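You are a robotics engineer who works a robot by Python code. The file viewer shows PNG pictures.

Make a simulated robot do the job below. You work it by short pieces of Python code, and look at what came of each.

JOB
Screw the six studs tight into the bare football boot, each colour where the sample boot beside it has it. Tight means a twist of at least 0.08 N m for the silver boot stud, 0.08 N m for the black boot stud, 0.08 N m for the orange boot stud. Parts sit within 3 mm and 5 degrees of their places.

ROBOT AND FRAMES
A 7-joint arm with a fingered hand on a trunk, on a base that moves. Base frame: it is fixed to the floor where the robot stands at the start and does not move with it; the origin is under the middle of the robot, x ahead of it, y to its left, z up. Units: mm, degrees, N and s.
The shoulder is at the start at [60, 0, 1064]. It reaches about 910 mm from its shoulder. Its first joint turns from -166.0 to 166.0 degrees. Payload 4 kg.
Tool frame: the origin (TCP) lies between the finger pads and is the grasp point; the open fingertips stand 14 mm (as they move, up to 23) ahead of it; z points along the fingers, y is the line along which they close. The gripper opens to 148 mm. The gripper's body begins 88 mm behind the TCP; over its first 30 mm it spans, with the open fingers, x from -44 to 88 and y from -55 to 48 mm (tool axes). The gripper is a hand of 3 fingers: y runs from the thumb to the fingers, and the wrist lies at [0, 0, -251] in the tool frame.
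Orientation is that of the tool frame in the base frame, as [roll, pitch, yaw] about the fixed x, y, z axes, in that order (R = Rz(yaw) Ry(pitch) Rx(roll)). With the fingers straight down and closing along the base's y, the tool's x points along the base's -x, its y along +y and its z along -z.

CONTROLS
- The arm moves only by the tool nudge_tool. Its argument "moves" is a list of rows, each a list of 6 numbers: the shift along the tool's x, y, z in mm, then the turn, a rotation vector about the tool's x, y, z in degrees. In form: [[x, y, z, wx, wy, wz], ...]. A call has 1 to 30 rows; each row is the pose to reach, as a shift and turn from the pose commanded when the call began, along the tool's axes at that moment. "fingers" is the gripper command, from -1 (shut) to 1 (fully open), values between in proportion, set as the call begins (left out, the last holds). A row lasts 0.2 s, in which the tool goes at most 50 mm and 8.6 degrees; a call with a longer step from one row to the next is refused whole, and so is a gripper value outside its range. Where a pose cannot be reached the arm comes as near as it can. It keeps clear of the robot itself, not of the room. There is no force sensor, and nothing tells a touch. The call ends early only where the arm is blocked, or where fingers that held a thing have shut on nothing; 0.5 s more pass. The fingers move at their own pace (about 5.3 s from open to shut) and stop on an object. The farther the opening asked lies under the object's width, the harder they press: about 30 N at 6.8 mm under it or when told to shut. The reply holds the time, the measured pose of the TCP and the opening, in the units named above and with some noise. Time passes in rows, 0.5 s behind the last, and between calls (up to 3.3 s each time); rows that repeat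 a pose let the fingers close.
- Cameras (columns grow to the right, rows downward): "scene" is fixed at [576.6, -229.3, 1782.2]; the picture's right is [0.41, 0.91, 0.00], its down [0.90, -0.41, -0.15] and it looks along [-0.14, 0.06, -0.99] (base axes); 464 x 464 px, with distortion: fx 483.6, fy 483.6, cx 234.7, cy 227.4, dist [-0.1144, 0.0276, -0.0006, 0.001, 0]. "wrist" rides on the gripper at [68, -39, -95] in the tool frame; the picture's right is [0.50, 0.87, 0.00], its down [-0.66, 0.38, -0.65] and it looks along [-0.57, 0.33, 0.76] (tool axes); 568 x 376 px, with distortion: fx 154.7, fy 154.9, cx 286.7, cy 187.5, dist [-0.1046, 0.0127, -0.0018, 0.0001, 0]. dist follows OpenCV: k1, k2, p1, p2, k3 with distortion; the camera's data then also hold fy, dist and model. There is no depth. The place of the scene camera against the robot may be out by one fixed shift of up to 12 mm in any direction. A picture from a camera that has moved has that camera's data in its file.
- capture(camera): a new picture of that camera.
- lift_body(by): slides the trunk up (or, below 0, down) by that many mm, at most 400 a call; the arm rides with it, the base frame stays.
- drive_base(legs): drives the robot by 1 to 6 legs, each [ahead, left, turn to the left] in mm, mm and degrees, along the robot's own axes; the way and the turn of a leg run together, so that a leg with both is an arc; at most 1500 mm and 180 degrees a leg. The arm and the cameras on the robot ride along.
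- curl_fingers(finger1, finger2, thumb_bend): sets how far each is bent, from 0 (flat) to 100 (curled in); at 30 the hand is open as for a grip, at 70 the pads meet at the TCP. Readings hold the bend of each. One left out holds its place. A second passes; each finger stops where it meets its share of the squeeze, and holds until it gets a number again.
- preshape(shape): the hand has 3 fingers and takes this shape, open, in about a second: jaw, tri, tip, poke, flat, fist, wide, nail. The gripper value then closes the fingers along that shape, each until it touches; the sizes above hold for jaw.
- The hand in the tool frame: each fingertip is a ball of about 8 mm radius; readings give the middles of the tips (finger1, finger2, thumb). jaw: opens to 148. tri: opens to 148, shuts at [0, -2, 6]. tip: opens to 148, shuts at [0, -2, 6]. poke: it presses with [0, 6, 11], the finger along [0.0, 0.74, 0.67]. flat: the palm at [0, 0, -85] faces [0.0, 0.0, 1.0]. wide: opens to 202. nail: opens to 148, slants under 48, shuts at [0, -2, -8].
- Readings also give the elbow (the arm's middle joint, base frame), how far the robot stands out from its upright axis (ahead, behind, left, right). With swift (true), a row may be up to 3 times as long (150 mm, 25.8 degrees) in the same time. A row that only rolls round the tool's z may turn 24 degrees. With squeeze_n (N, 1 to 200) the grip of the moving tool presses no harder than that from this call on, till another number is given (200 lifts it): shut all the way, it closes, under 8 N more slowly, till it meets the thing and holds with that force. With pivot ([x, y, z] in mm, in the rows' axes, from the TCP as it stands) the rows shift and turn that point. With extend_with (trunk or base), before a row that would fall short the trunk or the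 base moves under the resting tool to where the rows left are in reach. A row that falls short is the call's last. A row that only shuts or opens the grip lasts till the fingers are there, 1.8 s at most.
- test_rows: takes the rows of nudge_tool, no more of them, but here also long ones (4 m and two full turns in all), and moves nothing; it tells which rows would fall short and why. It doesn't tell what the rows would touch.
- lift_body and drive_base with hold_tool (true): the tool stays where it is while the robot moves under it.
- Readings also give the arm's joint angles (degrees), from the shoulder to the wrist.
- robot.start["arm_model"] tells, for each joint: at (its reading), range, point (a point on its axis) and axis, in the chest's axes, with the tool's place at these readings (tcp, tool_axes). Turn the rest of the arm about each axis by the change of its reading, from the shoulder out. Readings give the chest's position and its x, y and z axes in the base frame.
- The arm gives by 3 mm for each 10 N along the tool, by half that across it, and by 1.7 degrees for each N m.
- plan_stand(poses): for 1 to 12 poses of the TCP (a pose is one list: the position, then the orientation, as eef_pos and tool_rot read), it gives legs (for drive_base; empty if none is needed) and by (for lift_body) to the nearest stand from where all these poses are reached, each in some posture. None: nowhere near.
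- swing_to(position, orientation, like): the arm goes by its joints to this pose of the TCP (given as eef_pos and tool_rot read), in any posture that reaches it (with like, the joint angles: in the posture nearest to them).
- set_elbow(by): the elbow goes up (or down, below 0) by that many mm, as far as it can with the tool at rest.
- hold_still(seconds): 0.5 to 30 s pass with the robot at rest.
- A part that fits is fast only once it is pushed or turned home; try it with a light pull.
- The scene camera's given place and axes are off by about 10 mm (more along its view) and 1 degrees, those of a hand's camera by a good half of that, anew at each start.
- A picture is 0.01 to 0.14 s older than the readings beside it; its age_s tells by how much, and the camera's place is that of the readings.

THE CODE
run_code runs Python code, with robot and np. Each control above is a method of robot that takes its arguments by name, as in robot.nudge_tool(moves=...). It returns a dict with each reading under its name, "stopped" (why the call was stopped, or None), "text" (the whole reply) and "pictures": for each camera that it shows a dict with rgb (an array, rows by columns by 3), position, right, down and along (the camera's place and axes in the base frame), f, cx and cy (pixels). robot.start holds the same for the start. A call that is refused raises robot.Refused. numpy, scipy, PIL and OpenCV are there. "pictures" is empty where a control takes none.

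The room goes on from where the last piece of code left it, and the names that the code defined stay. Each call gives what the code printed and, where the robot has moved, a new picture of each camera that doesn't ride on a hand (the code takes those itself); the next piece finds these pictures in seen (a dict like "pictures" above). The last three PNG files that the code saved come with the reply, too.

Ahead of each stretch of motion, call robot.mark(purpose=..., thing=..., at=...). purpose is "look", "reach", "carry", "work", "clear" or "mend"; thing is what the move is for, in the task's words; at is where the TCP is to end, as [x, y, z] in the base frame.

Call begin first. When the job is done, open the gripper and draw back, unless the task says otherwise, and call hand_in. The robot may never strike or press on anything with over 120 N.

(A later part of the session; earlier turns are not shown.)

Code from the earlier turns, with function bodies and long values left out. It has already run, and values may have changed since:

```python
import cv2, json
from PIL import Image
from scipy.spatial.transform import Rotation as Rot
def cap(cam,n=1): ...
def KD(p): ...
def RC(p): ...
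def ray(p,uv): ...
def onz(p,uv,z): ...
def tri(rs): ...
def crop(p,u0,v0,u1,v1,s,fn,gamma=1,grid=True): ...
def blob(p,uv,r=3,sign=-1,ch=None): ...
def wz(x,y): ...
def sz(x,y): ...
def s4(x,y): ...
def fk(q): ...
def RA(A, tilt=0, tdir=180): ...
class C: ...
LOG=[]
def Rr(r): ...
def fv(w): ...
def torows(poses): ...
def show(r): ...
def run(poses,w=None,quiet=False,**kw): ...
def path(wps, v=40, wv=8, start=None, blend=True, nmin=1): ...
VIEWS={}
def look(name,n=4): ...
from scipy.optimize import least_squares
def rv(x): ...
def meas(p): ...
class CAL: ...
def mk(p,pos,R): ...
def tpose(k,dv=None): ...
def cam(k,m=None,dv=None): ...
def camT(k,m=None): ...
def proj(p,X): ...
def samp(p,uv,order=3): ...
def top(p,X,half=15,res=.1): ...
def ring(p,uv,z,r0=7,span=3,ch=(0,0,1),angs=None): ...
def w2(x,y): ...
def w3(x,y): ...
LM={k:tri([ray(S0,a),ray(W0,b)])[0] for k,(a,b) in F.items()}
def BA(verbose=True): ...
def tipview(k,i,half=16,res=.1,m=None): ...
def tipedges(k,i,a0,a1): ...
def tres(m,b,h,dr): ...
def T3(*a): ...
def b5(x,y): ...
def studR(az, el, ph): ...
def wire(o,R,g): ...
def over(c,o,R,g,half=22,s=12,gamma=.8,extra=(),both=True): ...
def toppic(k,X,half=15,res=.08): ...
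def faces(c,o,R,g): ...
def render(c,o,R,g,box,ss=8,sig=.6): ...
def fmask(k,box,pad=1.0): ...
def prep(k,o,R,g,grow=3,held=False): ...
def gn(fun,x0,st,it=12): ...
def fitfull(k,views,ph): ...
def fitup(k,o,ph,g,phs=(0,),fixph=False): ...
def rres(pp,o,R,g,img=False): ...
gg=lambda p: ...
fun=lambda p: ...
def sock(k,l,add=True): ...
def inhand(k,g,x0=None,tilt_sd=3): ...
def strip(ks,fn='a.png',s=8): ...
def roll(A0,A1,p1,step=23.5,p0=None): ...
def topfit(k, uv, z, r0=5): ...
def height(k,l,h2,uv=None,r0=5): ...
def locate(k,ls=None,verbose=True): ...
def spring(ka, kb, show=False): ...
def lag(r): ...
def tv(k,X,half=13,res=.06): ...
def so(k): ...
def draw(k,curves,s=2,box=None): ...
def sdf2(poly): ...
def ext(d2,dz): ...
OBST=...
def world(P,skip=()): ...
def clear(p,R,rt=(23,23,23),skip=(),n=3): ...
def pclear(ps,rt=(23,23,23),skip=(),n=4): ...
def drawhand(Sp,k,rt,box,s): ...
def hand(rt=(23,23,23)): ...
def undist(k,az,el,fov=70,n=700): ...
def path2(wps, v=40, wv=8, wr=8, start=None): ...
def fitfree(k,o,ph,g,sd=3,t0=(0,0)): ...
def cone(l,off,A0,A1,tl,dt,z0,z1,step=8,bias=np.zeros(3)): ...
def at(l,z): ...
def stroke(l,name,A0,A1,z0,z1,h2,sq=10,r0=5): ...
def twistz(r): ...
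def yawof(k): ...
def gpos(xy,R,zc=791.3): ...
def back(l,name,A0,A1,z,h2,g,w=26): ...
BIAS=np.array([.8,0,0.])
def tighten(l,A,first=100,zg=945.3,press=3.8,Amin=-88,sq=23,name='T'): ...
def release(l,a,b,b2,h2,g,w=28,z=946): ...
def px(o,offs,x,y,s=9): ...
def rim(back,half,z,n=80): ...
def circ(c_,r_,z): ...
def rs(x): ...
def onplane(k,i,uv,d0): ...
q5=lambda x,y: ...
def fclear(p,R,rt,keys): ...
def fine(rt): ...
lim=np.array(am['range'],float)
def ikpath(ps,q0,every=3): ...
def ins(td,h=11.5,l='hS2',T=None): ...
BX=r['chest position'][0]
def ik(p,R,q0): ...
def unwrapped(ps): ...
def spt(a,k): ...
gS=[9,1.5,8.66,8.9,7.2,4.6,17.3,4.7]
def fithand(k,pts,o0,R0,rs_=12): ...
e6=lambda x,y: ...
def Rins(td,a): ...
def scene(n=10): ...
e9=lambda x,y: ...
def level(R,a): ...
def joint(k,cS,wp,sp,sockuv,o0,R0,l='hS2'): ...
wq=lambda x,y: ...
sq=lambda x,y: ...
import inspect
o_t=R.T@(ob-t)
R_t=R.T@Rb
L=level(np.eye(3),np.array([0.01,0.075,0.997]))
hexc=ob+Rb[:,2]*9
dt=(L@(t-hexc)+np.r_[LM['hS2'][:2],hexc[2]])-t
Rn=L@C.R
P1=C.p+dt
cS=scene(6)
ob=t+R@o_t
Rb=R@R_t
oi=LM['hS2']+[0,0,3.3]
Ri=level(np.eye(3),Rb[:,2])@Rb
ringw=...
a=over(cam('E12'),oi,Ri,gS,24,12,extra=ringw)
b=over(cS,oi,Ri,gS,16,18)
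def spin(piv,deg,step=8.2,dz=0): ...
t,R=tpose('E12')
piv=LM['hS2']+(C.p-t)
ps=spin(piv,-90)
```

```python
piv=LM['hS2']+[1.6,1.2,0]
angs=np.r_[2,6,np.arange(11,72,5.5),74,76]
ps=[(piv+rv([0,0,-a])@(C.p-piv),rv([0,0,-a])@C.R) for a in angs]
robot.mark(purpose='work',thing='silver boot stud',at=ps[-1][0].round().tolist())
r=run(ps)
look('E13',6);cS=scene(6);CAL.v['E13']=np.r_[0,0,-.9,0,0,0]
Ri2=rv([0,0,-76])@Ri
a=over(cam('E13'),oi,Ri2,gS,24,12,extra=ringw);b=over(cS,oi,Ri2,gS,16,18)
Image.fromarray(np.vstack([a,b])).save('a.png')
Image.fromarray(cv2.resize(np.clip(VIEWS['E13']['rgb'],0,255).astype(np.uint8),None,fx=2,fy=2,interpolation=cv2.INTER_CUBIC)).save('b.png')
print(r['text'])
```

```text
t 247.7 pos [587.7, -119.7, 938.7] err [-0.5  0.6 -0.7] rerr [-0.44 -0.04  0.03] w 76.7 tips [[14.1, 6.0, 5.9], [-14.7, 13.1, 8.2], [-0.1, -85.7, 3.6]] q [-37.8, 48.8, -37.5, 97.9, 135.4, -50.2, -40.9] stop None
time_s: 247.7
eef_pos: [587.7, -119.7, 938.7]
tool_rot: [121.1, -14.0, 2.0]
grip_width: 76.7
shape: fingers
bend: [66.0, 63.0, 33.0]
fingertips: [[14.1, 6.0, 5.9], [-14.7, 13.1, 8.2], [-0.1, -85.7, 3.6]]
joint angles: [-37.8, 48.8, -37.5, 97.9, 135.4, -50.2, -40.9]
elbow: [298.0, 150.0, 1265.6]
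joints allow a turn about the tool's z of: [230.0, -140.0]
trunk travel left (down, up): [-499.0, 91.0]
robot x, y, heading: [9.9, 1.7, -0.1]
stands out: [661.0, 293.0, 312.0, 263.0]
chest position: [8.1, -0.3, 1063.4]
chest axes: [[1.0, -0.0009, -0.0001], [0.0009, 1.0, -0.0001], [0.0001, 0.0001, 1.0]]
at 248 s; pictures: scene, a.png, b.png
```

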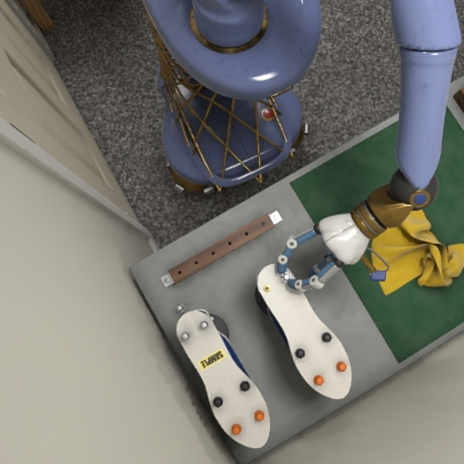

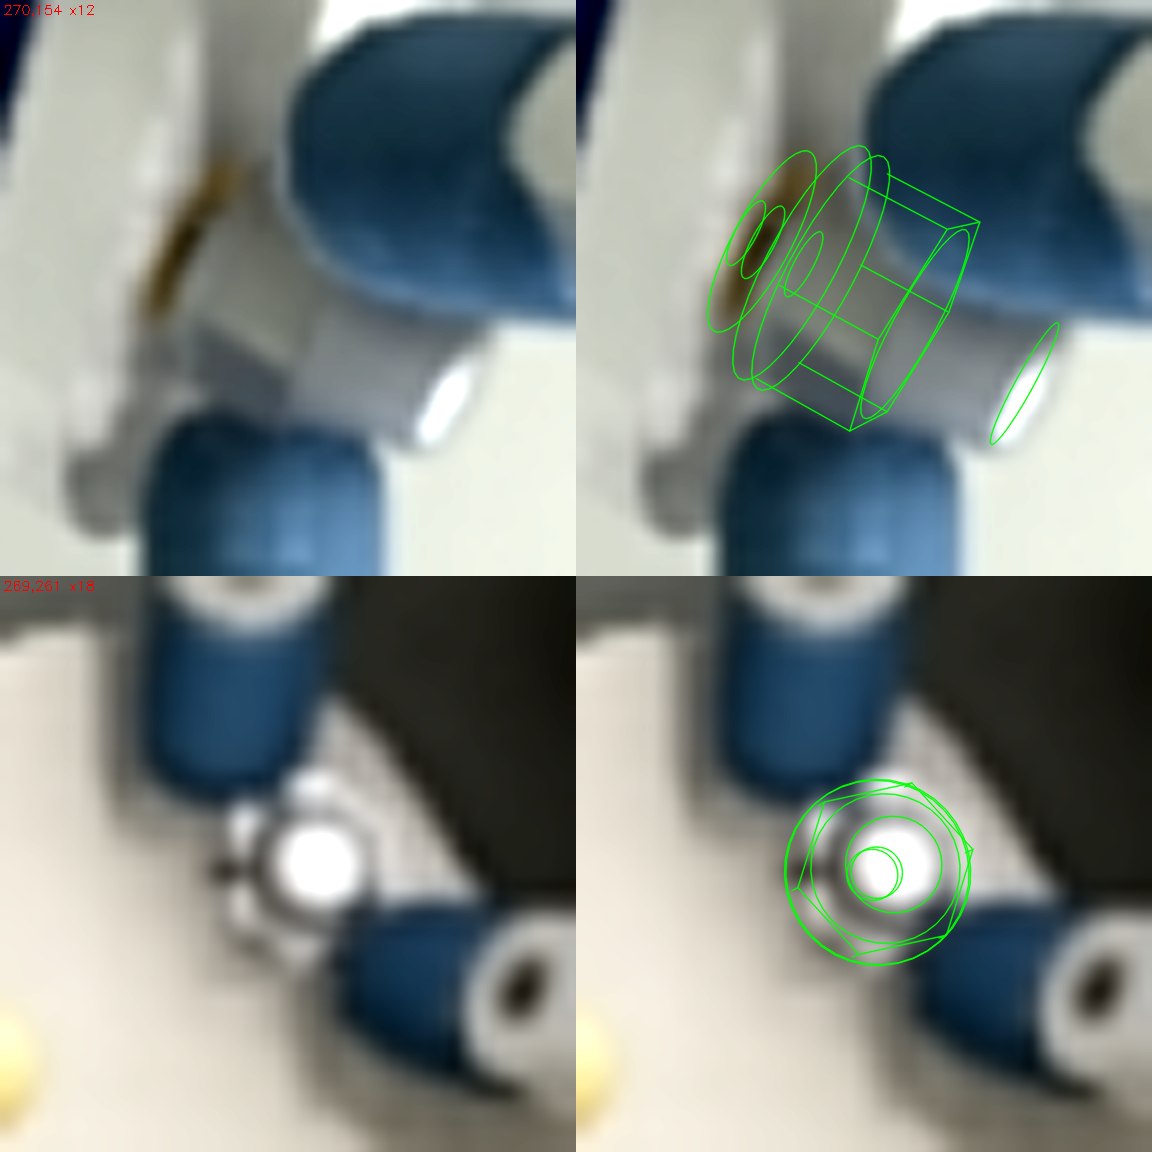

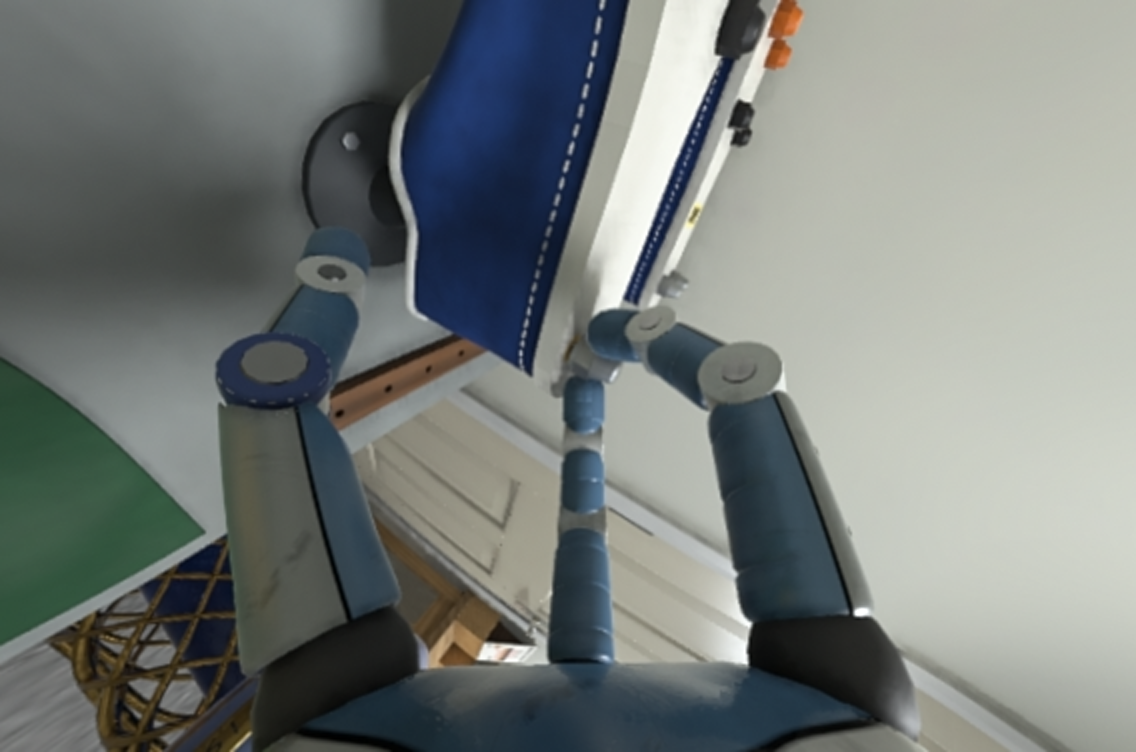

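```python
print(lim.tolist())
def parA(R):
    z=-R[:,2];tl=np.degrees(np.arccos(z[2]));td=np.degrees(np.arctan2(z[1],z[0]))
    ax=np.array([-np.sin(np.radians(td)),np.cos(np.radians(td)),0]);R0=Rot.from_rotvec(-ax*np.radians(tl)).as_matrix()@R
    return np.degrees(np.arctan2(R0[1,0],R0[0,0]))+30,tl,td
print(parA(C.R),C.p)
for p,R,r_ in LOG[::6]:
    print(r_['time_s'],p.round(),np.round(parA(R)),r_['joint angles'],r_['robot x, y, heading'] if 'robot x, y, heading' in r_ else '')
A0,tl,td=parA(C.R)
l='hS2';OBST.pop('lie',None);OBST['hS2']=(*LM[l][:2],930,950.5)
ps=path2([(C.p+[0,6,18],A0,tl,td),(np.r_[LM[l][:2],975],A0+60,0,td)],v=12,wv=7,wr=10,start=(C.p,A0,tl,td))
print(robot.test_rows(moves=unwrapped(ps))['text']);ikpath(ps,C.r['joint angles'],2)
```

```text
[[-164.0, 164.0], [-84.0, 118.0], [-147.0, 147.0], [2.0, 147.0], [-164.0, 164.0], [-115.0, 115.0], [-172.0, 172.0]]
(np.float64(24.01048145441557), np.float64(59.47866396261366), np.float64(100.29486041955947)) [ 588.2336772  -120.26848649  939.42977775]
3.8 [ 490. -150. 1010.] [210.   0. -90.] [2.9, 4.1, -22.9, 117.5, 1.7, 58.9, -116.6] [107.9, 0.2, -0.1]
15.5 [ 772. -162.  974.] [-95.   0. -35.] [11.9, 56.0, -8.7, 40.5, 7.1, 84.1, -162.5] [107.9, 0.2, -0.1]
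26.8 [ 771. -163.  944.] [-96.   0. -36.] [11.3, 56.3, -10.2, 45.3, 8.7, 79.1, -162.4] [107.9, 0.2, -0.1]
40.3 [ 771. -163.  945.] [-60.   0.   0.] [-3.9, 65.5, -58.3, 44.8, 50.6, 87.6, 147.0] [107.9, 0.2, -0.1]
50.7 [ 772. -162.  944.] [ 96.   0. 156.] [2.1, 60.1, -36.7, 44.3, 31.4, 82.8, -3.0] [107.9, 0.2, -0.1]
58.7 [ 772. -163.  940.] [-40.   0.  20.] [-3.2, 65.0, -56.0, 44.6, 48.9, 86.6, 127.0] [108.0, 0.1, -0.1]
70.7 [ 769. -119.  976.] [-98.  10. -76.] [14.7, 58.0, -0.3, 36.3, 8.9, 90.4, -157.3] [107.9, 0.2, -0.1]
79.5 [ 768. -117.  948.] [-105.    0.  -45.] [7.7, 52.0, -7.4, 52.7, 6.0, 75.4, -148.9] [107.9, 0.2, -0.1]
92.8 [ 767. -117.  946.] [-45.   0.  15.] [-10.9, 62.3, -57.7, 52.4, 48.9, 84.7, 134.0] [107.9, 0.2, -0.1]
106.6 [ 767. -117.  947.] [-105.    0.  -45.] [7.6, 52.1, -8.0, 52.4, 6.7, 76.0, -149.5] [107.9, 0.2, -0.1]
113.5 [ 767. -117.  941.] [ 0.  0. 60.] [-8.9, 60.5, -51.3, 52.0, 43.5, 82.5, 90.4] [108.0, 0.1, -0.1]
125.7 [ 713. -116.  950.] [-98.   0. -42.] [7.7, 40.4, -7.3, 73.5, 4.9, 66.4, -157.3] [107.9, 0.2, -0.1]
136.2 [ 712. -117.  946.] [-93.   0. -33.] [7.9, 40.3, -7.1, 74.2, 5.1, 65.8, -162.4] [107.9, 0.2, -0.1]
151.4 [ 712. -117.  945.] [-80.   0. -20.] [-23.5, 61.5, -73.1, 74.2, 57.8, 83.2, 155.5] [107.9, 0.2, -0.1]
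162.7 [ 712. -117.  945.] [112.   0. 172.] [-10.8, 46.0, -39.7, 74.3, 29.3, 69.8, -22.2] [107.9, 0.2, -0.1]
171.3 [ 712. -117.  945.] [ 40.   0. 100.] [-17.0, 51.0, -53.2, 74.3, 40.3, 73.8, 43.6] [107.9, 0.2, -0.1]
184.4 [ 716. -171.  976.] [-92.   0. -32.] [13.9, 42.3, -6.4, 65.2, 4.2, 72.6, -168.0] [107.9, 0.2, -0.1]
194.5 [ 716. -170.  947.] [-92.   0. -32.] [14.2, 43.8, -5.4, 67.8, 3.5, 68.6, -167.6] [107.9, 0.2, -0.1]
208.2 [ 716. -170.  945.] [-56.   0.   4.] [-14.1, 60.7, -67.4, 68.3, 54.2, 82.3, 130.4] [107.9, 0.2, -0.1]
217.6 [ 716. -170.  942.] [ 82.   0. 142.] [-5.7, 50.9, -44.3, 68.0, 34.3, 74.1, 0.9] [107.9, 0.2, -0.1]
229.2 [ 542. -130.  814.] [-115.   50.  126.] [-55.6, 71.7, -60.6, 124.3, -36.9, -9.1, -58.9] [9.9, 1.7, -0.0]
244.0 [ 575. -130.  939.] [100.  59. 176.] [-4.2, 26.4, -28.9, 136.4, -31.3, -46.1, 40.4] [9.9, 1.7, -0.1]
every row is in reach
fingertips at the last pose, as now bent (base frame): [[598.0, -128.0, 968.0], [587.0, -156.0, 966.0], [516.0, -86.0, 970.0]]
0 [-38.  48. -37.  97. 136. -51. -42.] 0.0 elbow [ 395.  147. 1268.]
2 [-34.  43. -34.  97. 138. -52. -53.] 0.0 elbow [ 387.  124. 1290.]
4 [-25.  37. -26.  95. 144. -51. -74.] 0.0 elbow [ 381.   80. 1315.]
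6 [-13.  33. -18.  92. 153. -53. -98.] 0.0 elbow [ 377.   38. 1328.]
8 [  -2.   32.  -10.   88.  163.  -56. -121.] 0.0 elbow [3.760e+02 1.000e+00 1.332e+03]
10 [  18.   33.   11.   83.  164.  -63. -137.] 0.0 elbow [ 374.  -60. 1326.]
12 [  30.   37.   25.   78.  164.  -68. -148.] 0.0 elbow [ 375. -103. 1312.]
at 248 s; pictures: scene
```

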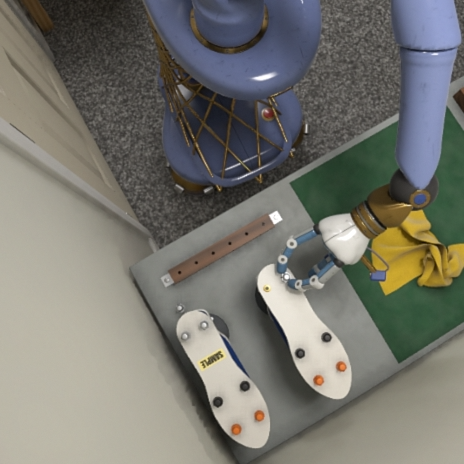

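```python
q0=np.array(C.r['joint angles'])
chs=np.array([BX,0,1063.8])
for zr,tr,ze in [(990,50,1010),(1010,40,1010),(1020,40,1030),(1030,30,1020),(1040,50,1020)]:
    ps=path2([(C.p+[0,8,22],A0,tl,td),(np.array([586,-105,zr]),A0+15,tr,td)],v=20,wv=7,wr=8,start=(C.p,A0,tl,td))
    q=q0
    for p,R in ps: q,e=ik(p,R,q)
    qe,e2=ik(np.r_[LM[l][:2],ze],RA(262),np.array([5,30,-15,85,8,62,-160.]))
    js=[(lambda o:(o[0]+chs,o[1]))(fk(q+(qe-q)*s)) for s in np.linspace(0,1,21)]
    H=hand((27,27,86));best={}
    for i,(p,R) in enumerate(js):
        for k,v in world(H[:,:3]@R.T+p).items():
            d=round(float((v-H[:,3]).min()),1)
            if k not in best or d<best[k][0]: best[k]=(d,k,i)
    print(zr,tr,ze,q.round(),qe.round(),round(e2,1),pclear(ps,rt=(27,27,86),n=2),sorted(best.values())[:3])
    print(np.array([p for p,R in js[::4]]).round().tolist())
```

```text
990 50 1010 [-32.  37. -31.  95. 140. -56. -68.] [   6.   34.  -14.   74.    8.   73. -162.] 0.0 [(4.4, 'hS2', 0), (6.6, 'boot', 0)] [(19.9, 'back', 10), (26.5, 'hB2', 4), (29.3, 'boot', 3)]
[[586.0, -105.0, 990.0], [725.0, -105.0, 1043.0], [796.0, -56.0, 1073.0], [785.0, -18.0, 1056.0], [706.0, -43.0, 1017.0], [586.0, -135.0, 1010.0]]
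1010 40 1010 [-25.  32. -26.  92. 148. -58. -79.] [   6.   34.  -14.   74.    8.   73. -162.] 0.0 [(4.4, 'hS2', 0), (6.8, 'boot', 0)] [(17.2, 'back', 10), (41.2, 'hS2', 19), (46.6, 'boot', 2)]
[[586.0, -105.0, 1010.0], [723.0, -129.0, 1081.0], [799.0, -82.0, 1122.0], [794.0, -32.0, 1097.0], [713.0, -46.0, 1036.0], [586.0, -135.0, 1010.0]]
1020 40 1030 [-25.  31. -26.  91. 149. -59. -80.] [   6.   34.  -14.   72.    8.   76. -162.] 0.0 [(4.4, 'hS2', 0), (6.8, 'boot', 0)] [(12.7, 'back', 10), (56.5, 'boot', 2), (57.3, 'hS2', 1)]
[[586.0, -105.0, 1020.0], [726.0, -129.0, 1097.0], [804.0, -79.0, 1143.0], [798.0, -27.0, 1119.0], [716.0, -43.0, 1056.0], [586.0, -135.0, 1030.0]]
1030 30 1020 [-18.  29. -22.  87. 158. -62. -90.] [   6.   34.  -14.   73.    8.   74. -162.] 0.0 [(4.4, 'hS2', 0), (7.1, 'boot', 0)] [(12.9, 'back', 11), (53.4, 'hS2', 19), (69.1, 'boot', 2)]
[[586.0, -105.0, 1030.0], [718.0, -160.0, 1114.0], [802.0, -117.0, 1171.0], [804.0, -51.0, 1143.0], [723.0, -50.0, 1062.0], [586.0, -135.0, 1020.0]]
1040 50 1020 [-32.  33. -31.  92. 141. -61. -73.] [   6.   34.  -14.   73.    8.   74. -162.] 0.0 [(4.4, 'hS2', 0), (6.5, 'boot', 0)] [(13.7, 'back', 10), (50.0, 'hS2', 19), (60.6, 'boot', 1)]
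[[586.0, -105.0, 1040.0], [727.0, -114.0, 1101.0], [802.0, -64.0, 1130.0], [795.0, -21.0, 1100.0], [714.0, -44.0, 1041.0], [586.0, -135.0, 1020.0]]
at 248 s; pictures: none, as the robot has not moved
```

```python
def jpath(qa,qb,Pf,n):
    out=[];q=qa.copy()
    for s in np.linspace(0,1,n+1)[1:]:
        qq=qa+(qb-qa)*s
        def rs(x):
            w=qq.copy();w[[0,1,3]]=x;return fk(w)[0]+chs-Pf(s)
        x=least_squares(rs,q[[0,1,3]]).x;q=qq;q[[0,1,3]]=x;o=fk(q);out.append((o[0]+chs,o[1]))
    return out
qe,e2=ik(np.r_[LM[l][:2],985],RA(262),np.array([5,30,-15,85,8,62,-160.]))
pr=[(C.p+[0,1.5,4],C.R),(C.p+[0,5,14],C.R),(C.p+[0,10,28],C.R)]
qa,_=ik(*pr[-1],q0)
Pf=lambda s:pr[-1][0]*(1-s)+np.r_[LM[l][:2],985]*s+np.array([0,0,14])*np.sin(np.pi*s)
pj=jpath(qa,qe,Pf,16)
print([np.round(parA(R)).tolist() for p,R in pj])
ps=pr+pj
print([round(np.degrees(Rot.from_matrix(a[1].T@b[1]).magnitude()),1) for a,b in zip(ps,ps[1:])])
print(robot.test_rows(moves=unwrapped(ps))['text']);ikpath(ps,q0,1);print(pclear(ps[1:],rt=(27,27,86),n=4))
```

```text
code110:3: RuntimeWarning: invalid value encountered in arccos
  z=-R[:,2];tl=np.degrees(np.arccos(z[2]));td=np.degrees(np.arctan2(z[1],z[0]))
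[[40.0, 57.0, 109.0], [56.0, 54.0, 117.0], [70.0, 51.0, 126.0], [84.0, 48.0, 135.0], [98.0, 46.0, 144.0], [112.0, 45.0, 153.0], [126.0, 44.0, 161.0], [140.0, 42.0, 168.0], [155.0, 40.0, 175.0], [170.0, 37.0, -178.0], [186.0, 33.0, -171.0], [202.0, 28.0, -165.0], [-143.0, 23.0, -159.0], [-127.0, 16.0, -153.0], [-112.0, 8.0, -148.0], [nan, nan, 158.0]]
[np.float64(0.0), np.float64(0.0), np.float64(14.6), np.float64(14.0), np.float64(13.5), np.float64(13.1), np.float64(12.9), np.float64(12.9), np.float64(13.1), np.float64(13.5), np.float64(14.0), np.float64(14.6), np.float64(15.3), np.float64(15.9), np.float64(16.4), np.float64(16.7), np.float64(16.7), np.float64(16.5)]
every row is in reach
fingertips at the last pose, as now bent (base frame): [[572.0, -143.0, 978.0], [584.0, -116.0, 976.0], [652.0, -188.0, 980.0]]
0 [-37.  48. -37.  97. 136. -51. -42.] 0.0 elbow [ 396.  147. 1267.]
1 [-38.  47. -37.  97. 136. -52. -43.] 0.0 elbow [ 392.  146. 1273.]
2 [-38.  45. -37.  97. 136. -54. -44.] 0.0 elbow [ 386.  144. 1280.]
3 [-39.  40. -37. 104. 129. -46. -52.] 0.0 elbow [ 366.  131. 1305.]
4 [-38.  34. -37. 110. 122. -37. -60.] 0.0 elbow [ 347.  113. 1328.]
5 [-37.  28. -37. 115. 115. -29. -68.] 0.0 elbow [ 330.   93. 1347.]
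6 [-35.  24. -38. 119. 108. -20. -76.] 0.0 elbow [ 315.   74. 1360.]
7 [-32.  21. -39. 122. 100. -12. -83.] 0.0 elbow [ 303.   58. 1369.]
8 [-30.  19. -40. 123.  90.  -4. -88.] 0.0 elbow [ 296.   45. 1374.]
9 [ -27.   18.  -42.  123.   91.    4. -104.] 0.0 elbow [ 293.   36. 1377.]
10 [ -24.   18.  -43.  122.   82.   13. -110.] 0.0 elbow [ 295.   30. 1377.]
11 [ -21.   19.  -44.  120.   74.   21. -117.] 0.0 elbow [ 301.   24. 1375.]
12 [ -18.   20.  -44.  116.   67.   29. -125.] 0.0 elbow [ 311.   20. 1371.]
13 [ -15.   23.  -44.  111.   60.   37. -133.] 0.0 elbow [ 323.   16. 1365.]
14 [ -13.   25.  -43.  105.   53.   45. -142.] 0.0 elbow [ 337.   13. 1357.]
15 [ -11.   28.  -42.   99.   46.   52. -150.] 0.0 elbow [ 354.   11. 1347.]
16 [ -10.   32.  -41.   92.   39.   59. -157.] 0.0 elbow [ 371.   10. 1335.]
17 [  -9.   36.  -40.   84.   32.   66. -165.] 0.0 elbow [ 388.   12. 1321.]
18 [  -8.   39.  -37.   77.   24.   72. -172.] 0.0 elbow [ 405.   11. 1306.]
[(4.3, 'hS2', 0), (4.9, 'boot', 0), (56.3, 'hB1', 17), (71.8, 'samphS2', 14)]
at 248 s; pictures: scene
```

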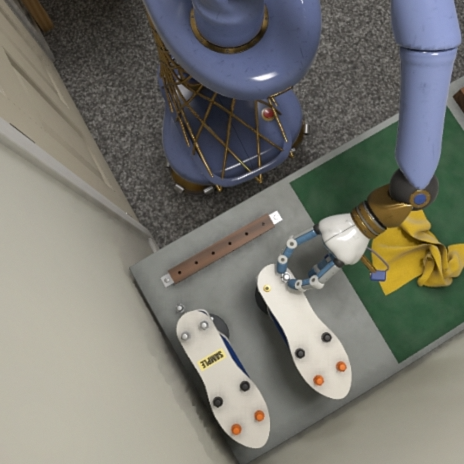

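```python
robot.mark(purpose='reach',thing='silver boot stud',at=[586,-135,975])
r=robot.curl_fingers(finger1=59,finger2=58);C.r=r;print(r['fingertips'],r['stopped'],r['eef_pos'])
look('E14',4);cS=scene(4);CAL.v['E14']=CAL.v['E13']
a=over(cam('E14'),oi,Ri2,gS,24,12,extra=ringw);b=over(cS,oi,Ri2,gS,16,18)
Image.fromarray(np.vstack([a,b])).save('a.png')
```

```text
[[19.4, 10.2, 5.0], [-23.9, 13.4, 7.2], [-0.1, -85.7, 3.6]] None [587.8, -119.6, 938.5]
at 249 s; pictures: scene, a.png
```

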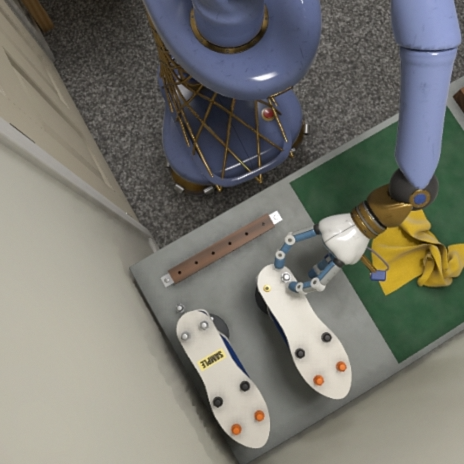

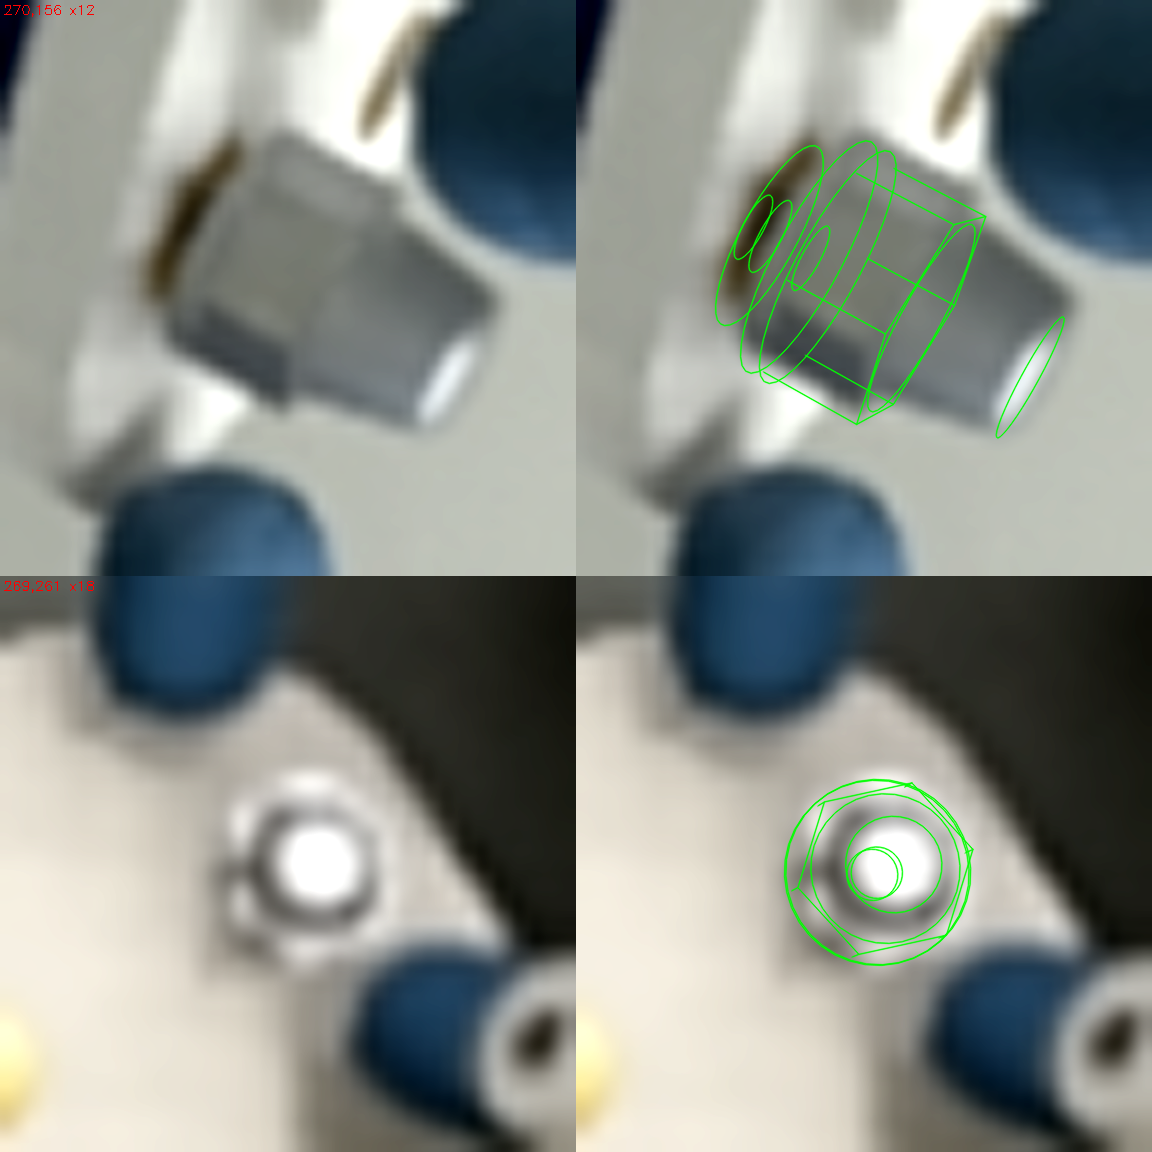

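```python
Pf=lambda s:pr[-1][0]*(1-s)+np.r_[LM[l][:2],985]*s+np.array([0,0,22])*np.sin(np.pi*s)
pj=jpath(qa,qe,Pf,32)
ps=pr+path(pj[:20],v=30,wv=8.4,start=pr[-1])
print(len(ps),pclear(ps,rt=(23,27,86),n=3))
r=run(ps);print(r['elbow'],parA(C.R))
```

```text
21 [(3.4, 'hS2', 0), (6.5, 'boot', 0), (78.6, 'bootdisc', 0)]
t 253.7 pos [584.8, -126.3, 996.2] err [-2.2 -0.7 -2.5] rerr [-0.19  0.33  0.24] w 86.7 tips [[23.6, 13.8, 6.2], [-27.3, 16.7, 5.4], [-0.1, -85.7, 3.6]] q [13.9, 14.5, -6.5, 116.2, 47.2, 20.0, -111.1] stop None
[182.0, -31.4, 1381.8] (np.float64(170.226767525), np.float64(37.5870315015412), np.float64(-178.07685412628567))
at 254 s; pictures: scene
```

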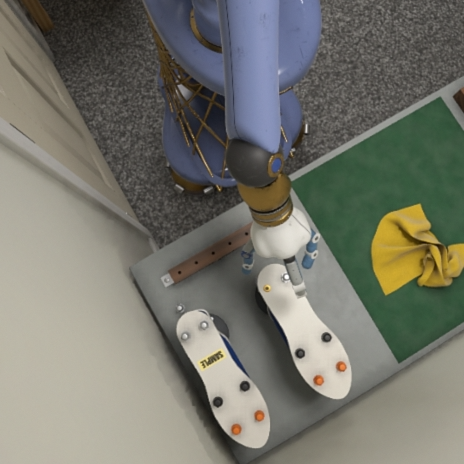

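```python
A0,tl,td=parA(C.R)
ps=path2([(np.r_[LM[l][:2],973]+[1.8,1,1],260,0,td)],v=20,wv=8.3,wr=8.3,start=(C.p,A0,tl,td))
print(len(ps),robot.test_rows(moves=unwrapped(ps))['text'])
r=run(ps,w=27,squeeze_n=10);print(r['text'])
FREE=['hS1'];look('F0',6);locate('F0');h=height('F0',l,17.3,r0=4.6)
p=fitup('F0',LM[l]+[0,0,3.2],0,gS,phs=(0,20,40))
Image.fromarray(over(cam('F0'),np.r_[p[:2],LM[l][2]+3.2],studR(0,90,p[2]),gS,24,12)).save('a.png')
```

```text
13 every row is in reach
fingertips at the last pose, as now bent (base frame): [[561.0, -144.0, 967.0], [592.0, -104.0, 967.0], [652.0, -189.0, 969.0]]
t 256.7 pos [586.5, -134.6, 973.0] err [-1.6 -0.8 -1. ] rerr [-0.41 -0.18  0.3 ] w 26.9 tips [[17.7, 10.9, 5.7], [-18.6, 11.3, 5.8], [-0.1, -21.2, 6.0]] q [12.6, 35.1, -2.9, 78.1, 1.5, 66.6, -155.8] stop None
time_s: 256.7
eef_pos: [586.5, -134.6, 973.0]
tool_rot: [-179.6, -0.2, -129.7]
grip_width: 26.9
shape: jaw
bend: [63.0, 63.0, 62.0]
fingertips: [[17.7, 10.9, 5.7], [-18.6, 11.3, 5.8], [-0.1, -21.2, 6.0]]
joint angles: [12.6, 35.1, -2.9, 78.1, 1.5, 66.6, -155.8]
elbow: [281.9, -53.2, 1316.9]
joints allow a turn about the tool's z of: [360.0, -20.0]
trunk travel left (down, up): [-499.0, 91.0]
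robot x, y, heading: [9.9, 1.7, -0.1]
stands out: [635.0, 293.0, 312.0, 263.0]
chest position: [8.0, -0.3, 1063.0]
chest axes: [[1.0, -0.0009, 0.0], [0.0009, 1.0, -0.0001], [0.0, 0.0001, 1.0]]
F0 used ['hS1'] tool [ 587.31 -134.97  973.18] corr [ 0.7  -0.07  0.05] vs cmd [-0.76 -1.12 -0.82] res 0.6
F0 top px [288.14 168.55] r 4.67 top over sole 23.11 side miss 0.32
   [ 585.83 -134.71    3.05] 11.75
   [ 585.91 -134.75    1.97] 11.89
   [ 587.1  -134.64   42.93] 12.48
F0 fit [ 585.83 -134.71    3.05] 11.75 [0.07 0.13 1.3 ] tool [ 587.31 -134.97  973.18]
at 257 s; pictures: scene, a.png
```

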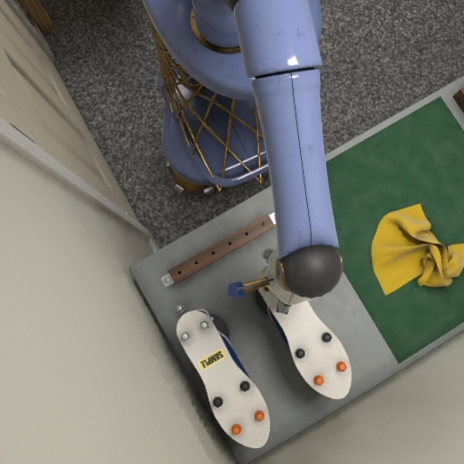

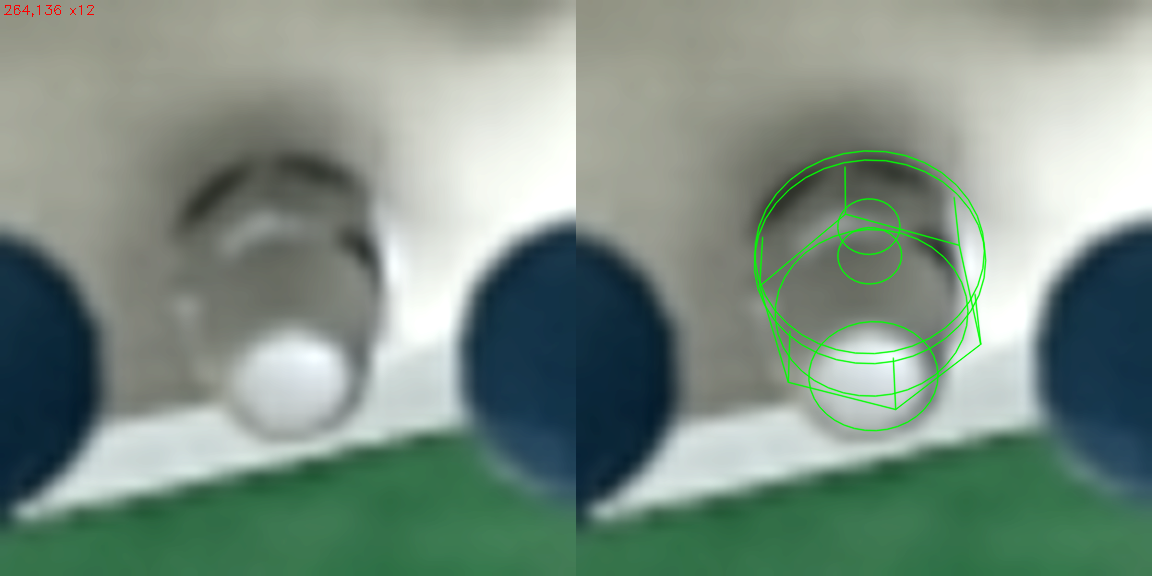

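```python
def parA(R):
    z=-R[:,2];tl=np.degrees(np.arccos(min(z[2],1)));td=np.degrees(np.arctan2(z[1],z[0]))
    ax=np.array([-np.sin(np.radians(td)),np.cos(np.radians(td)),0]);R0=Rot.from_rotvec(-ax*np.radians(tl)).as_matrix()@R
    return (np.degrees(np.arctan2(R0[1,0],R0[0,0]))+30+89)%360-89,tl,td
for p_,R,r_ in LOG:
    if 113<r_['time_s']<225:
        T=np.array(r_['fingertips']);a=(np.degrees(np.arctan2(T[:,1],T[:,0]))-[30,150,-90]+180)%360-180
        print(r_['time_s'],r_.get('shape'),'z',round(p_[2],1),'err',(np.array(r_['eef_pos'])-p_).round(1),'A',round(parA(R)[0]),'w',r_['grip_width'],'lag',a.mean().round(1),'r',np.hypot(T[:,0],T[:,1]).round(1))
print(np.degrees(np.arctan2(Ri2[1,0],Ri2[0,0]))%60, studR(0,90,3)[:,0])
```

```text
113.5 jaw z 940.7 err [ 2.8 -0.8  4. ] A 0 w 12.0 lag -24.2 r [ 9.2 14.3 12.8]
115.7 jaw z 964.5 err [ 0.2 -0.1  0.2] A 0 w 29.7 lag -0.8 r [22.3 21.8 21.4]
118.8 jaw z 823.8 err [-0.8 -0.9 -1.5] A 164 w 29.7 lag -0.8 r [22.3 21.8 21.4]
119.6 jaw z 799.6 err [-1.3 -0.4  0. ] A 164 w 29.7 lag -0.8 r [22.3 21.8 21.4]
120.6 jaw z 798.0 err [-0.   0.8  0.2] A 164 w 14.3 lag -0.7 r [15.9 15.  16.3]
124.9 jaw z 974.7 err [-2.2 -0.4  0.1] A 262 w 15.5 lag -0.5 r [14.7 14.9 14.3]
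125.7 jaw z 949.7 err [-1.6 -1.1  0.7] A 262 w 15.5 lag -0.5 r [14.7 14.9 14.3]
126.4 jaw z 945.3 err [-1.4 -0.6  1.3] A 262 w 15.4 lag -0.5 r [14.7 14.9 14.3]
129.7 jaw z 944.9 err [-0.2  0.9  0.2] A -45 w 16.0 lag -0.5 r [14.7 14.9 14.3]
130.4 jaw z 948.1 err [ 0.2  1.1 -2.5] A -45 w 15.5 lag 1.3 r [14.9 13.4 14.3]
131.5 jaw z 946.5 err [-0.8 -1.5  0.2] A -45 w 24.7 lag 0.0 r [20.3 19.9 19.3]
134.8 jaw z 946.5 err [ 0.2 -0.2  0.8] A 267 w 26.8 lag 0.0 r [20.2 21.2 20.3]
136.2 jaw z 946.5 err [-0.3 -0.1  0.5] A 267 w 16.3 lag 0.1 r [14.8 14.3 15.7]
139.7 jaw z 945.5 err [-0.3  0.2 -0.7] A -83 w 15.4 lag -0.6 r [14.1 12.9 15.7]
141.0 jaw z 945.5 err [-1.2  0.4  1.5] A -83 w 25.9 lag 0.5 r [21.1 20.6 20.1]
144.6 jaw z 946.0 err [-1.1  0.5  0.9] A -88 w 26.8 lag 0.1 r [21.1 20.6 21.4]
146.1 jaw z 945.5 err [-0.1 -0.1  1.2] A -88 w 14.3 lag 0.6 r [14.3 13.4 15. ]
150.2 jaw z 945.0 err [ 0.  -0.1  1.4] A -80 w 14.9 lag 1.6 r [14.3 14.8 14.9]
151.4 jaw z 945.0 err [0.1 1.  0.8] A -80 w 25.1 lag 0.1 r [20.4 20.3 19.9]
155.5 jaw z 945.9 err [ 0.5 -0.7  1.2] A -86 w 25.5 lag -0.5 r [21.1 20.3 21.2]
156.6 jaw z 944.6 err [-0.8 -0.8 -0.1] A -86 w 13.7 lag -1.5 r [13.4 15.7 14. ]
158.7 jaw z 940.3 err [-2.6  6.1  2.1] A 134 w 12.5 lag -47.0 r [ 8.3 10.4 10.4]
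160.2 jaw z 946.7 err [ 0.2 -0.2  0.4] A 134 w 28.7 lag 0.8 r [22.1 24.9 22. ]
161.2 jaw z 945.1 err [0.6 0.8 0.4] A 112 w 27.9 lag 0.0 r [22.1 21.8 22. ]
162.7 jaw z 945.1 err [0.4 0.9 0. ] A 112 w 14.3 lag -0.0 r [13.  13.8 12.8]
163.8 jaw z 941.6 err [-2.2 -1.   2.6] A 82 w 14.2 lag -14.5 r [14.8 12.9 12.8]
164.8 jaw z 941.6 err [-1.3  0.2  1.9] A 57 w 14.6 lag -13.3 r [12.7 14.6 12.8]
166.6 jaw z 945.7 err [-2.4  2.4  7.4] A 17 w 1.5 lag 47.5 r [ 3.3 11.8 10. ]
168.8 jaw z 954.7 err [ 0.1 -2.  -1.7] A 17 w 26.9 lag -0.4 r [23.3 21.8 21.3]
169.8 jaw z 945.1 err [-0.9 -1.3  0.6] A 40 w 27.2 lag -0.2 r [22.3 21.8 21.3]
171.3 jaw z 945.1 err [-1.8  0.6 -0.3] A 40 w 13.8 lag 0.7 r [13.5 12.5 13.4]
172.6 jaw z 941.3 err [-1.4  1.2  2.6] A -8 w 13.6 lag -21.9 r [14.1 12.1 13.4]
174.5 jaw z 943.8 err [-1.4 -1.1  0.2] A -8 w 26.2 lag 0.7 r [20.1 19.4 20.2]
177.6 jaw z 822.7 err [-1.9 -1.1 -0.4] A -57 w 27.9 lag -0.2 r [21.9 23.6 22.3]
178.3 jaw z 801.6 err [-0.8 -0.6  0.4] A -56 w 27.9 lag -0.2 r [21.9 23.6 22.3]
179.5 jaw z 800.8 err [-1.3 -2.2  0.1] A -56 w 14.6 lag -0.8 r [13.1 16.5 13.8]
184.4 jaw z 976.5 err [-1.2 -0.8 -1.2] A 268 w 15.4 lag -1.0 r [13.1 15.5 13.8]
185.2 jaw z 951.6 err [-1.5 -1.  -1.3] A 268 w 15.4 lag -1.0 r [13.1 15.5 13.8]
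185.8 jaw z 947.5 err [-0.6 -1.3  0.4] A 268 w 15.3 lag -1.0 r [13.1 14.7 13.8]
189.3 jaw z 946.2 err [ 0.1 -1.8 -0.4] A -66 w 16.7 lag 2.7 r [12.6 14.8 15.3]
190.0 jaw z 949.0 err [-1.7 -0.4 -1.7] A -66 w 15.4 lag -0.3 r [12.7 16.3 15.3]
191.1 jaw z 946.6 err [-0.5 -1.4 -0.9] A -66 w 24.6 lag 0.2 r [19.6 19.7 20.1]
194.5 jaw z 946.6 err [-0.4 -1.5 -0.6] A 268 w 26.7 lag 0.3 r [19.7 20.4 21.2]
195.9 jaw z 946.6 err [-0.1 -1.2 -1. ] A 268 w 13.3 lag -1.8 r [14.3 15.3 14.3]
199.4 jaw z 945.6 err [-0.7 -0.9 -1.1] A -56 w 13.7 lag -1.0 r [14.3 14.3 14.3]
200.5 jaw z 945.6 err [-0.7 -0.7 -1. ] A -56 w 26.4 lag 0.5 r [19.9 20.6 19.8]
203.6 jaw z 946.2 err [ 0.6 -1.9  0.6] A 244 w 25.4 lag 0.3 r [21.5 20.6 19.8]
205.1 jaw z 945.6 err [-0.3 -1.   0.6] A 244 w 14.1 lag 1.3 r [14.  14.8 14.1]
208.2 jaw z 945.2 err [-1.2 -1.2 -1. ] A -56 w 14.7 lag -0.6 r [13.2 14.8 14.1]
209.5 jaw z 945.2 err [-1.5 -0.6 -0.8] A -56 w 27.2 lag 0.1 r [18.  21.  21.6]
212.5 jaw z 946.0 err [-0.1 -0.1 -0.4] A 246 w 25.5 lag -0.6 r [21.  20.9 21.3]
214.1 jaw z 945.3 err [-0.8 -0.8 -0.4] A 246 w 12.2 lag -2.0 r [12.8 14.8 13.1]
215.8 jaw z 941.5 err [-1.1  0.4  2.1] A 146 w 12.8 lag -4.5 r [13.6 13.6 13.1]
216.7 jaw z 941.5 err [-1.1 -0.   2.1] A 114 w 12.9 lag -6.3 r [13.8 13.6 13.1]
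217.6 jaw z 941.5 err [-1.7  1.1  1.6] A 82 w 12.7 lag -16.2 r [15.3 12.9 11.3]
218.5 jaw z 941.5 err [-0.6  1.6  2.9] A 62 w 13.1 lag -17.0 r [12.7 13.4 11.3]
219.4 jaw z 941.5 err [0.6 2.3 1.9] A 42 w 12.6 lag -24.1 r [11.3 16.3 11.3]
220.9 jaw z 946.0 err [-1.2 -1.1 -0.8] A 42 w 29.4 lag -0.8 r [21.5 22.4 23.2]
221.7 jaw z 966.0 err [-1.6 -1.5 -1.4] A 42 w 29.4 lag 0.4 r [21.5 22.4 23.2]
46.611894266679045 [0.99862953 0.05233596 0.        ]
at 257 s; pictures: none, as the robot has not moved
```

```python
BIAS[:]=[1.1,.9,.4]
robot.mark(purpose='reach',thing='silver boot stud',at=[586,-135,947])
r=run(path([(at(l,946.6),RA(245))],v=10,wv=6))
look('F1');locate('F1');height('F1',l,17.3,r0=4.6)
robot.mark(purpose='work',thing='silver boot stud',at=[586,-135,946])
stroke(l,'F2',245,-55,946.6,945.8,17.3,sq=10,r0=4.6)
strip(['F1','F2'])
```

```text
t 257.9 pos [586.0, -134.7, 945.7] err [-1.4 -0.8 -1.3] rerr [-0.17  0.25  0.3 ] w 26.9 tips [[17.7, 10.9, 5.7], [-18.6, 11.3, 5.8], [-0.1, -21.2, 6.0]] q [9.4, 37.0, -7.7, 80.1, 4.9, 63.3, -143.2] stop None
F1 used ['hS1'] tool [ 587.11 -134.5   946.37] corr [0.46 0.08 0.16] vs cmd [-0.26 -0.56 -0.63] res 0.3
F1 top px [287.43 187.8 ] r 5.14 top over sole 21.71 side miss 0.2
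t 262.0 pos [585.3, -135.6, 945.0] err [-2.1 -1.7 -1.2] rerr [-0.49 -0.14  0.2 ] w 12.2 tips [[12.1, 7.2, 6.7], [-11.9, 7.3, 5.9], [0.0, -13.8, 6.5]] q [-23.4, 56.2, -69.1, 80.8, 52.3, 77.8, 127.9] stop None
  lag [ 0.8 -1.5  0. ] mean -0.3 r [14.1 14.  13.8]
F2 used ['hS1'] tool [ 586.46 -134.33  945.94] corr [ 0.35  0.42 -0.05] vs cmd [-0.91 -0.39 -0.26] res 0.4
F2 top px [286.83 187.94] r 4.84 top over sole 21.04 side miss 0.46
at 262 s; pictures: scene, a.png
```

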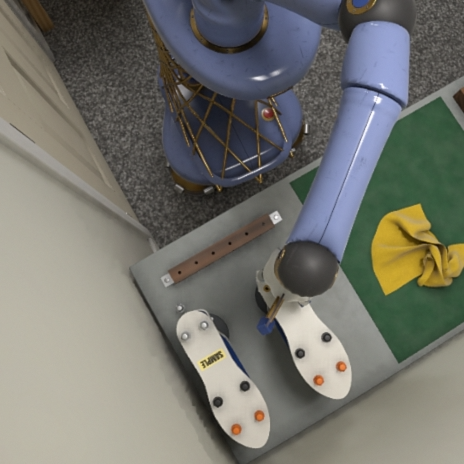

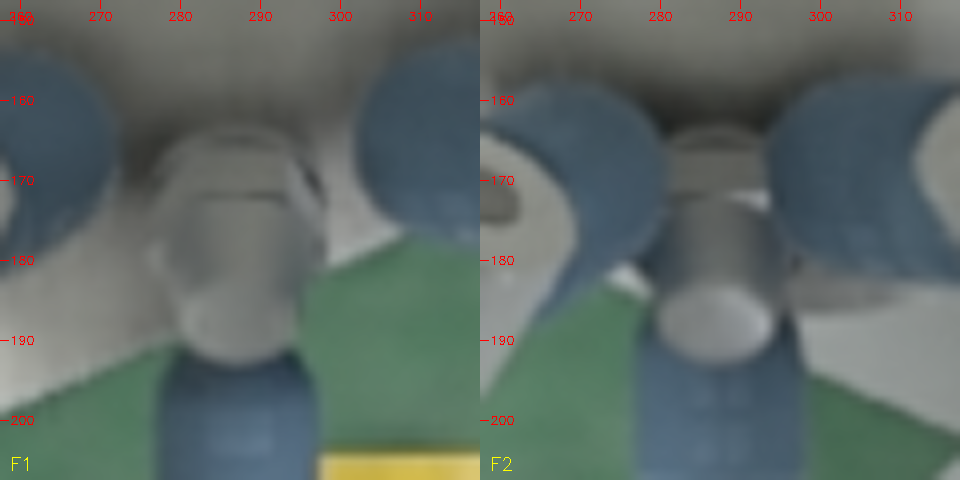

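```python
back(l,'F3',-55,245,946.2,18,gS)
h,lg=stroke(l,'F4',245,-55,946.2,945.6,18,sq=10,r0=4.6)
if lg>-8:
    back(l,'F5',-55,245,946,18,gS)
    h,lg=stroke(l,'F6',245,-55,946,945.5,18,sq=10,r0=4.6)
strip([k for k in['F3','F4','F5','F6'] if k in VIEWS])
```

```text
t 266.6 pos [586.1, -135.3, 946.3] err [-1.3 -1.4 -0.3] rerr [-0.51  0.38  0.4 ] w 26.2 tips [[18.0, 9.6, 5.7], [-18.5, 9.9, 6.0], [0.0, -20.6, 6.2]] q [9.4, 37.2, -7.6, 80.0, 4.6, 63.3, -143.0] stop None
F3 used ['hS1'] tool [ 586.71 -135.29  946.61] corr [0.1  0.52 0.17] vs cmd [-0.66 -1.34  0.01] res 0.4
F3 top px [287.42 188.13] r 5.15 top over sole 21.32 side miss 0.16
t 270.9 pos [585.6, -134.9, 945.8] err [-1.8 -1.  -0.2] rerr [-0.22  0.18  0.2 ] w 14.3 tips [[11.7, 6.7, 6.1], [-11.5, 6.3, 5.6], [-0.6, -14.4, 4.4]] q [-22.8, 55.9, -68.3, 80.3, 51.6, 78.0, 128.2] stop None
  lag [-0.2  1.3 -2.4] mean -0.4 r [13.5 13.1 14.4]
F4 used ['hS1'] tool [ 586.45 -134.58  945.46] corr [ 0.65  0.29 -0.19] vs cmd [-0.92 -0.64 -0.54] res 0.5
F4 top px [287.37 188.06] r 4.5 top over sole 20.44 side miss 0.07
t 275.5 pos [587.8, -134.6, 945.8] err [ 0.4 -0.7 -0.6] rerr [-0.48  0.15  0.6 ] w 27.9 tips [[18.1, 9.7, 5.4], [-18.4, 9.8, 6.4], [0.2, -21.5, 5.3]] q [9.9, 37.0, -6.8, 80.3, 4.1, 62.9, -142.9] stop None
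F5 used ['hS1'] tool [ 587.45 -134.4   945.12] corr [-0.51  0.11 -0.12] vs cmd [ 0.08 -0.45 -1.28] res 0.3
F5 top px [287.32 187.02] r 5.08 top over sole 19.89 side miss 0.53
t 280.1 pos [587.3, -134.5, 945.2] err [-0.1 -0.6 -0.7] rerr [-0.1  -0.01  0.3 ] w 15.8 tips [[13.0, 6.0, 4.0], [-12.0, 7.6, 5.0], [0.8, -14.8, 5.4]] q [-23.2, 56.3, -68.9, 80.6, 52.3, 78.0, 127.8] stop None
  lag [-5.2 -2.3  3.1] mean -1.5 r [14.3 14.2 14.8]
F6 used ['hS1'] tool [ 586.62 -134.32  945.02] corr [-0.56  0.23  0.26] vs cmd [-0.76 -0.38 -0.88] res 0.4
F6 top px [287.44 187.42] r 4.59 top over sole 19.43 side miss 0.13
at 280 s; pictures: scene, a.png
```

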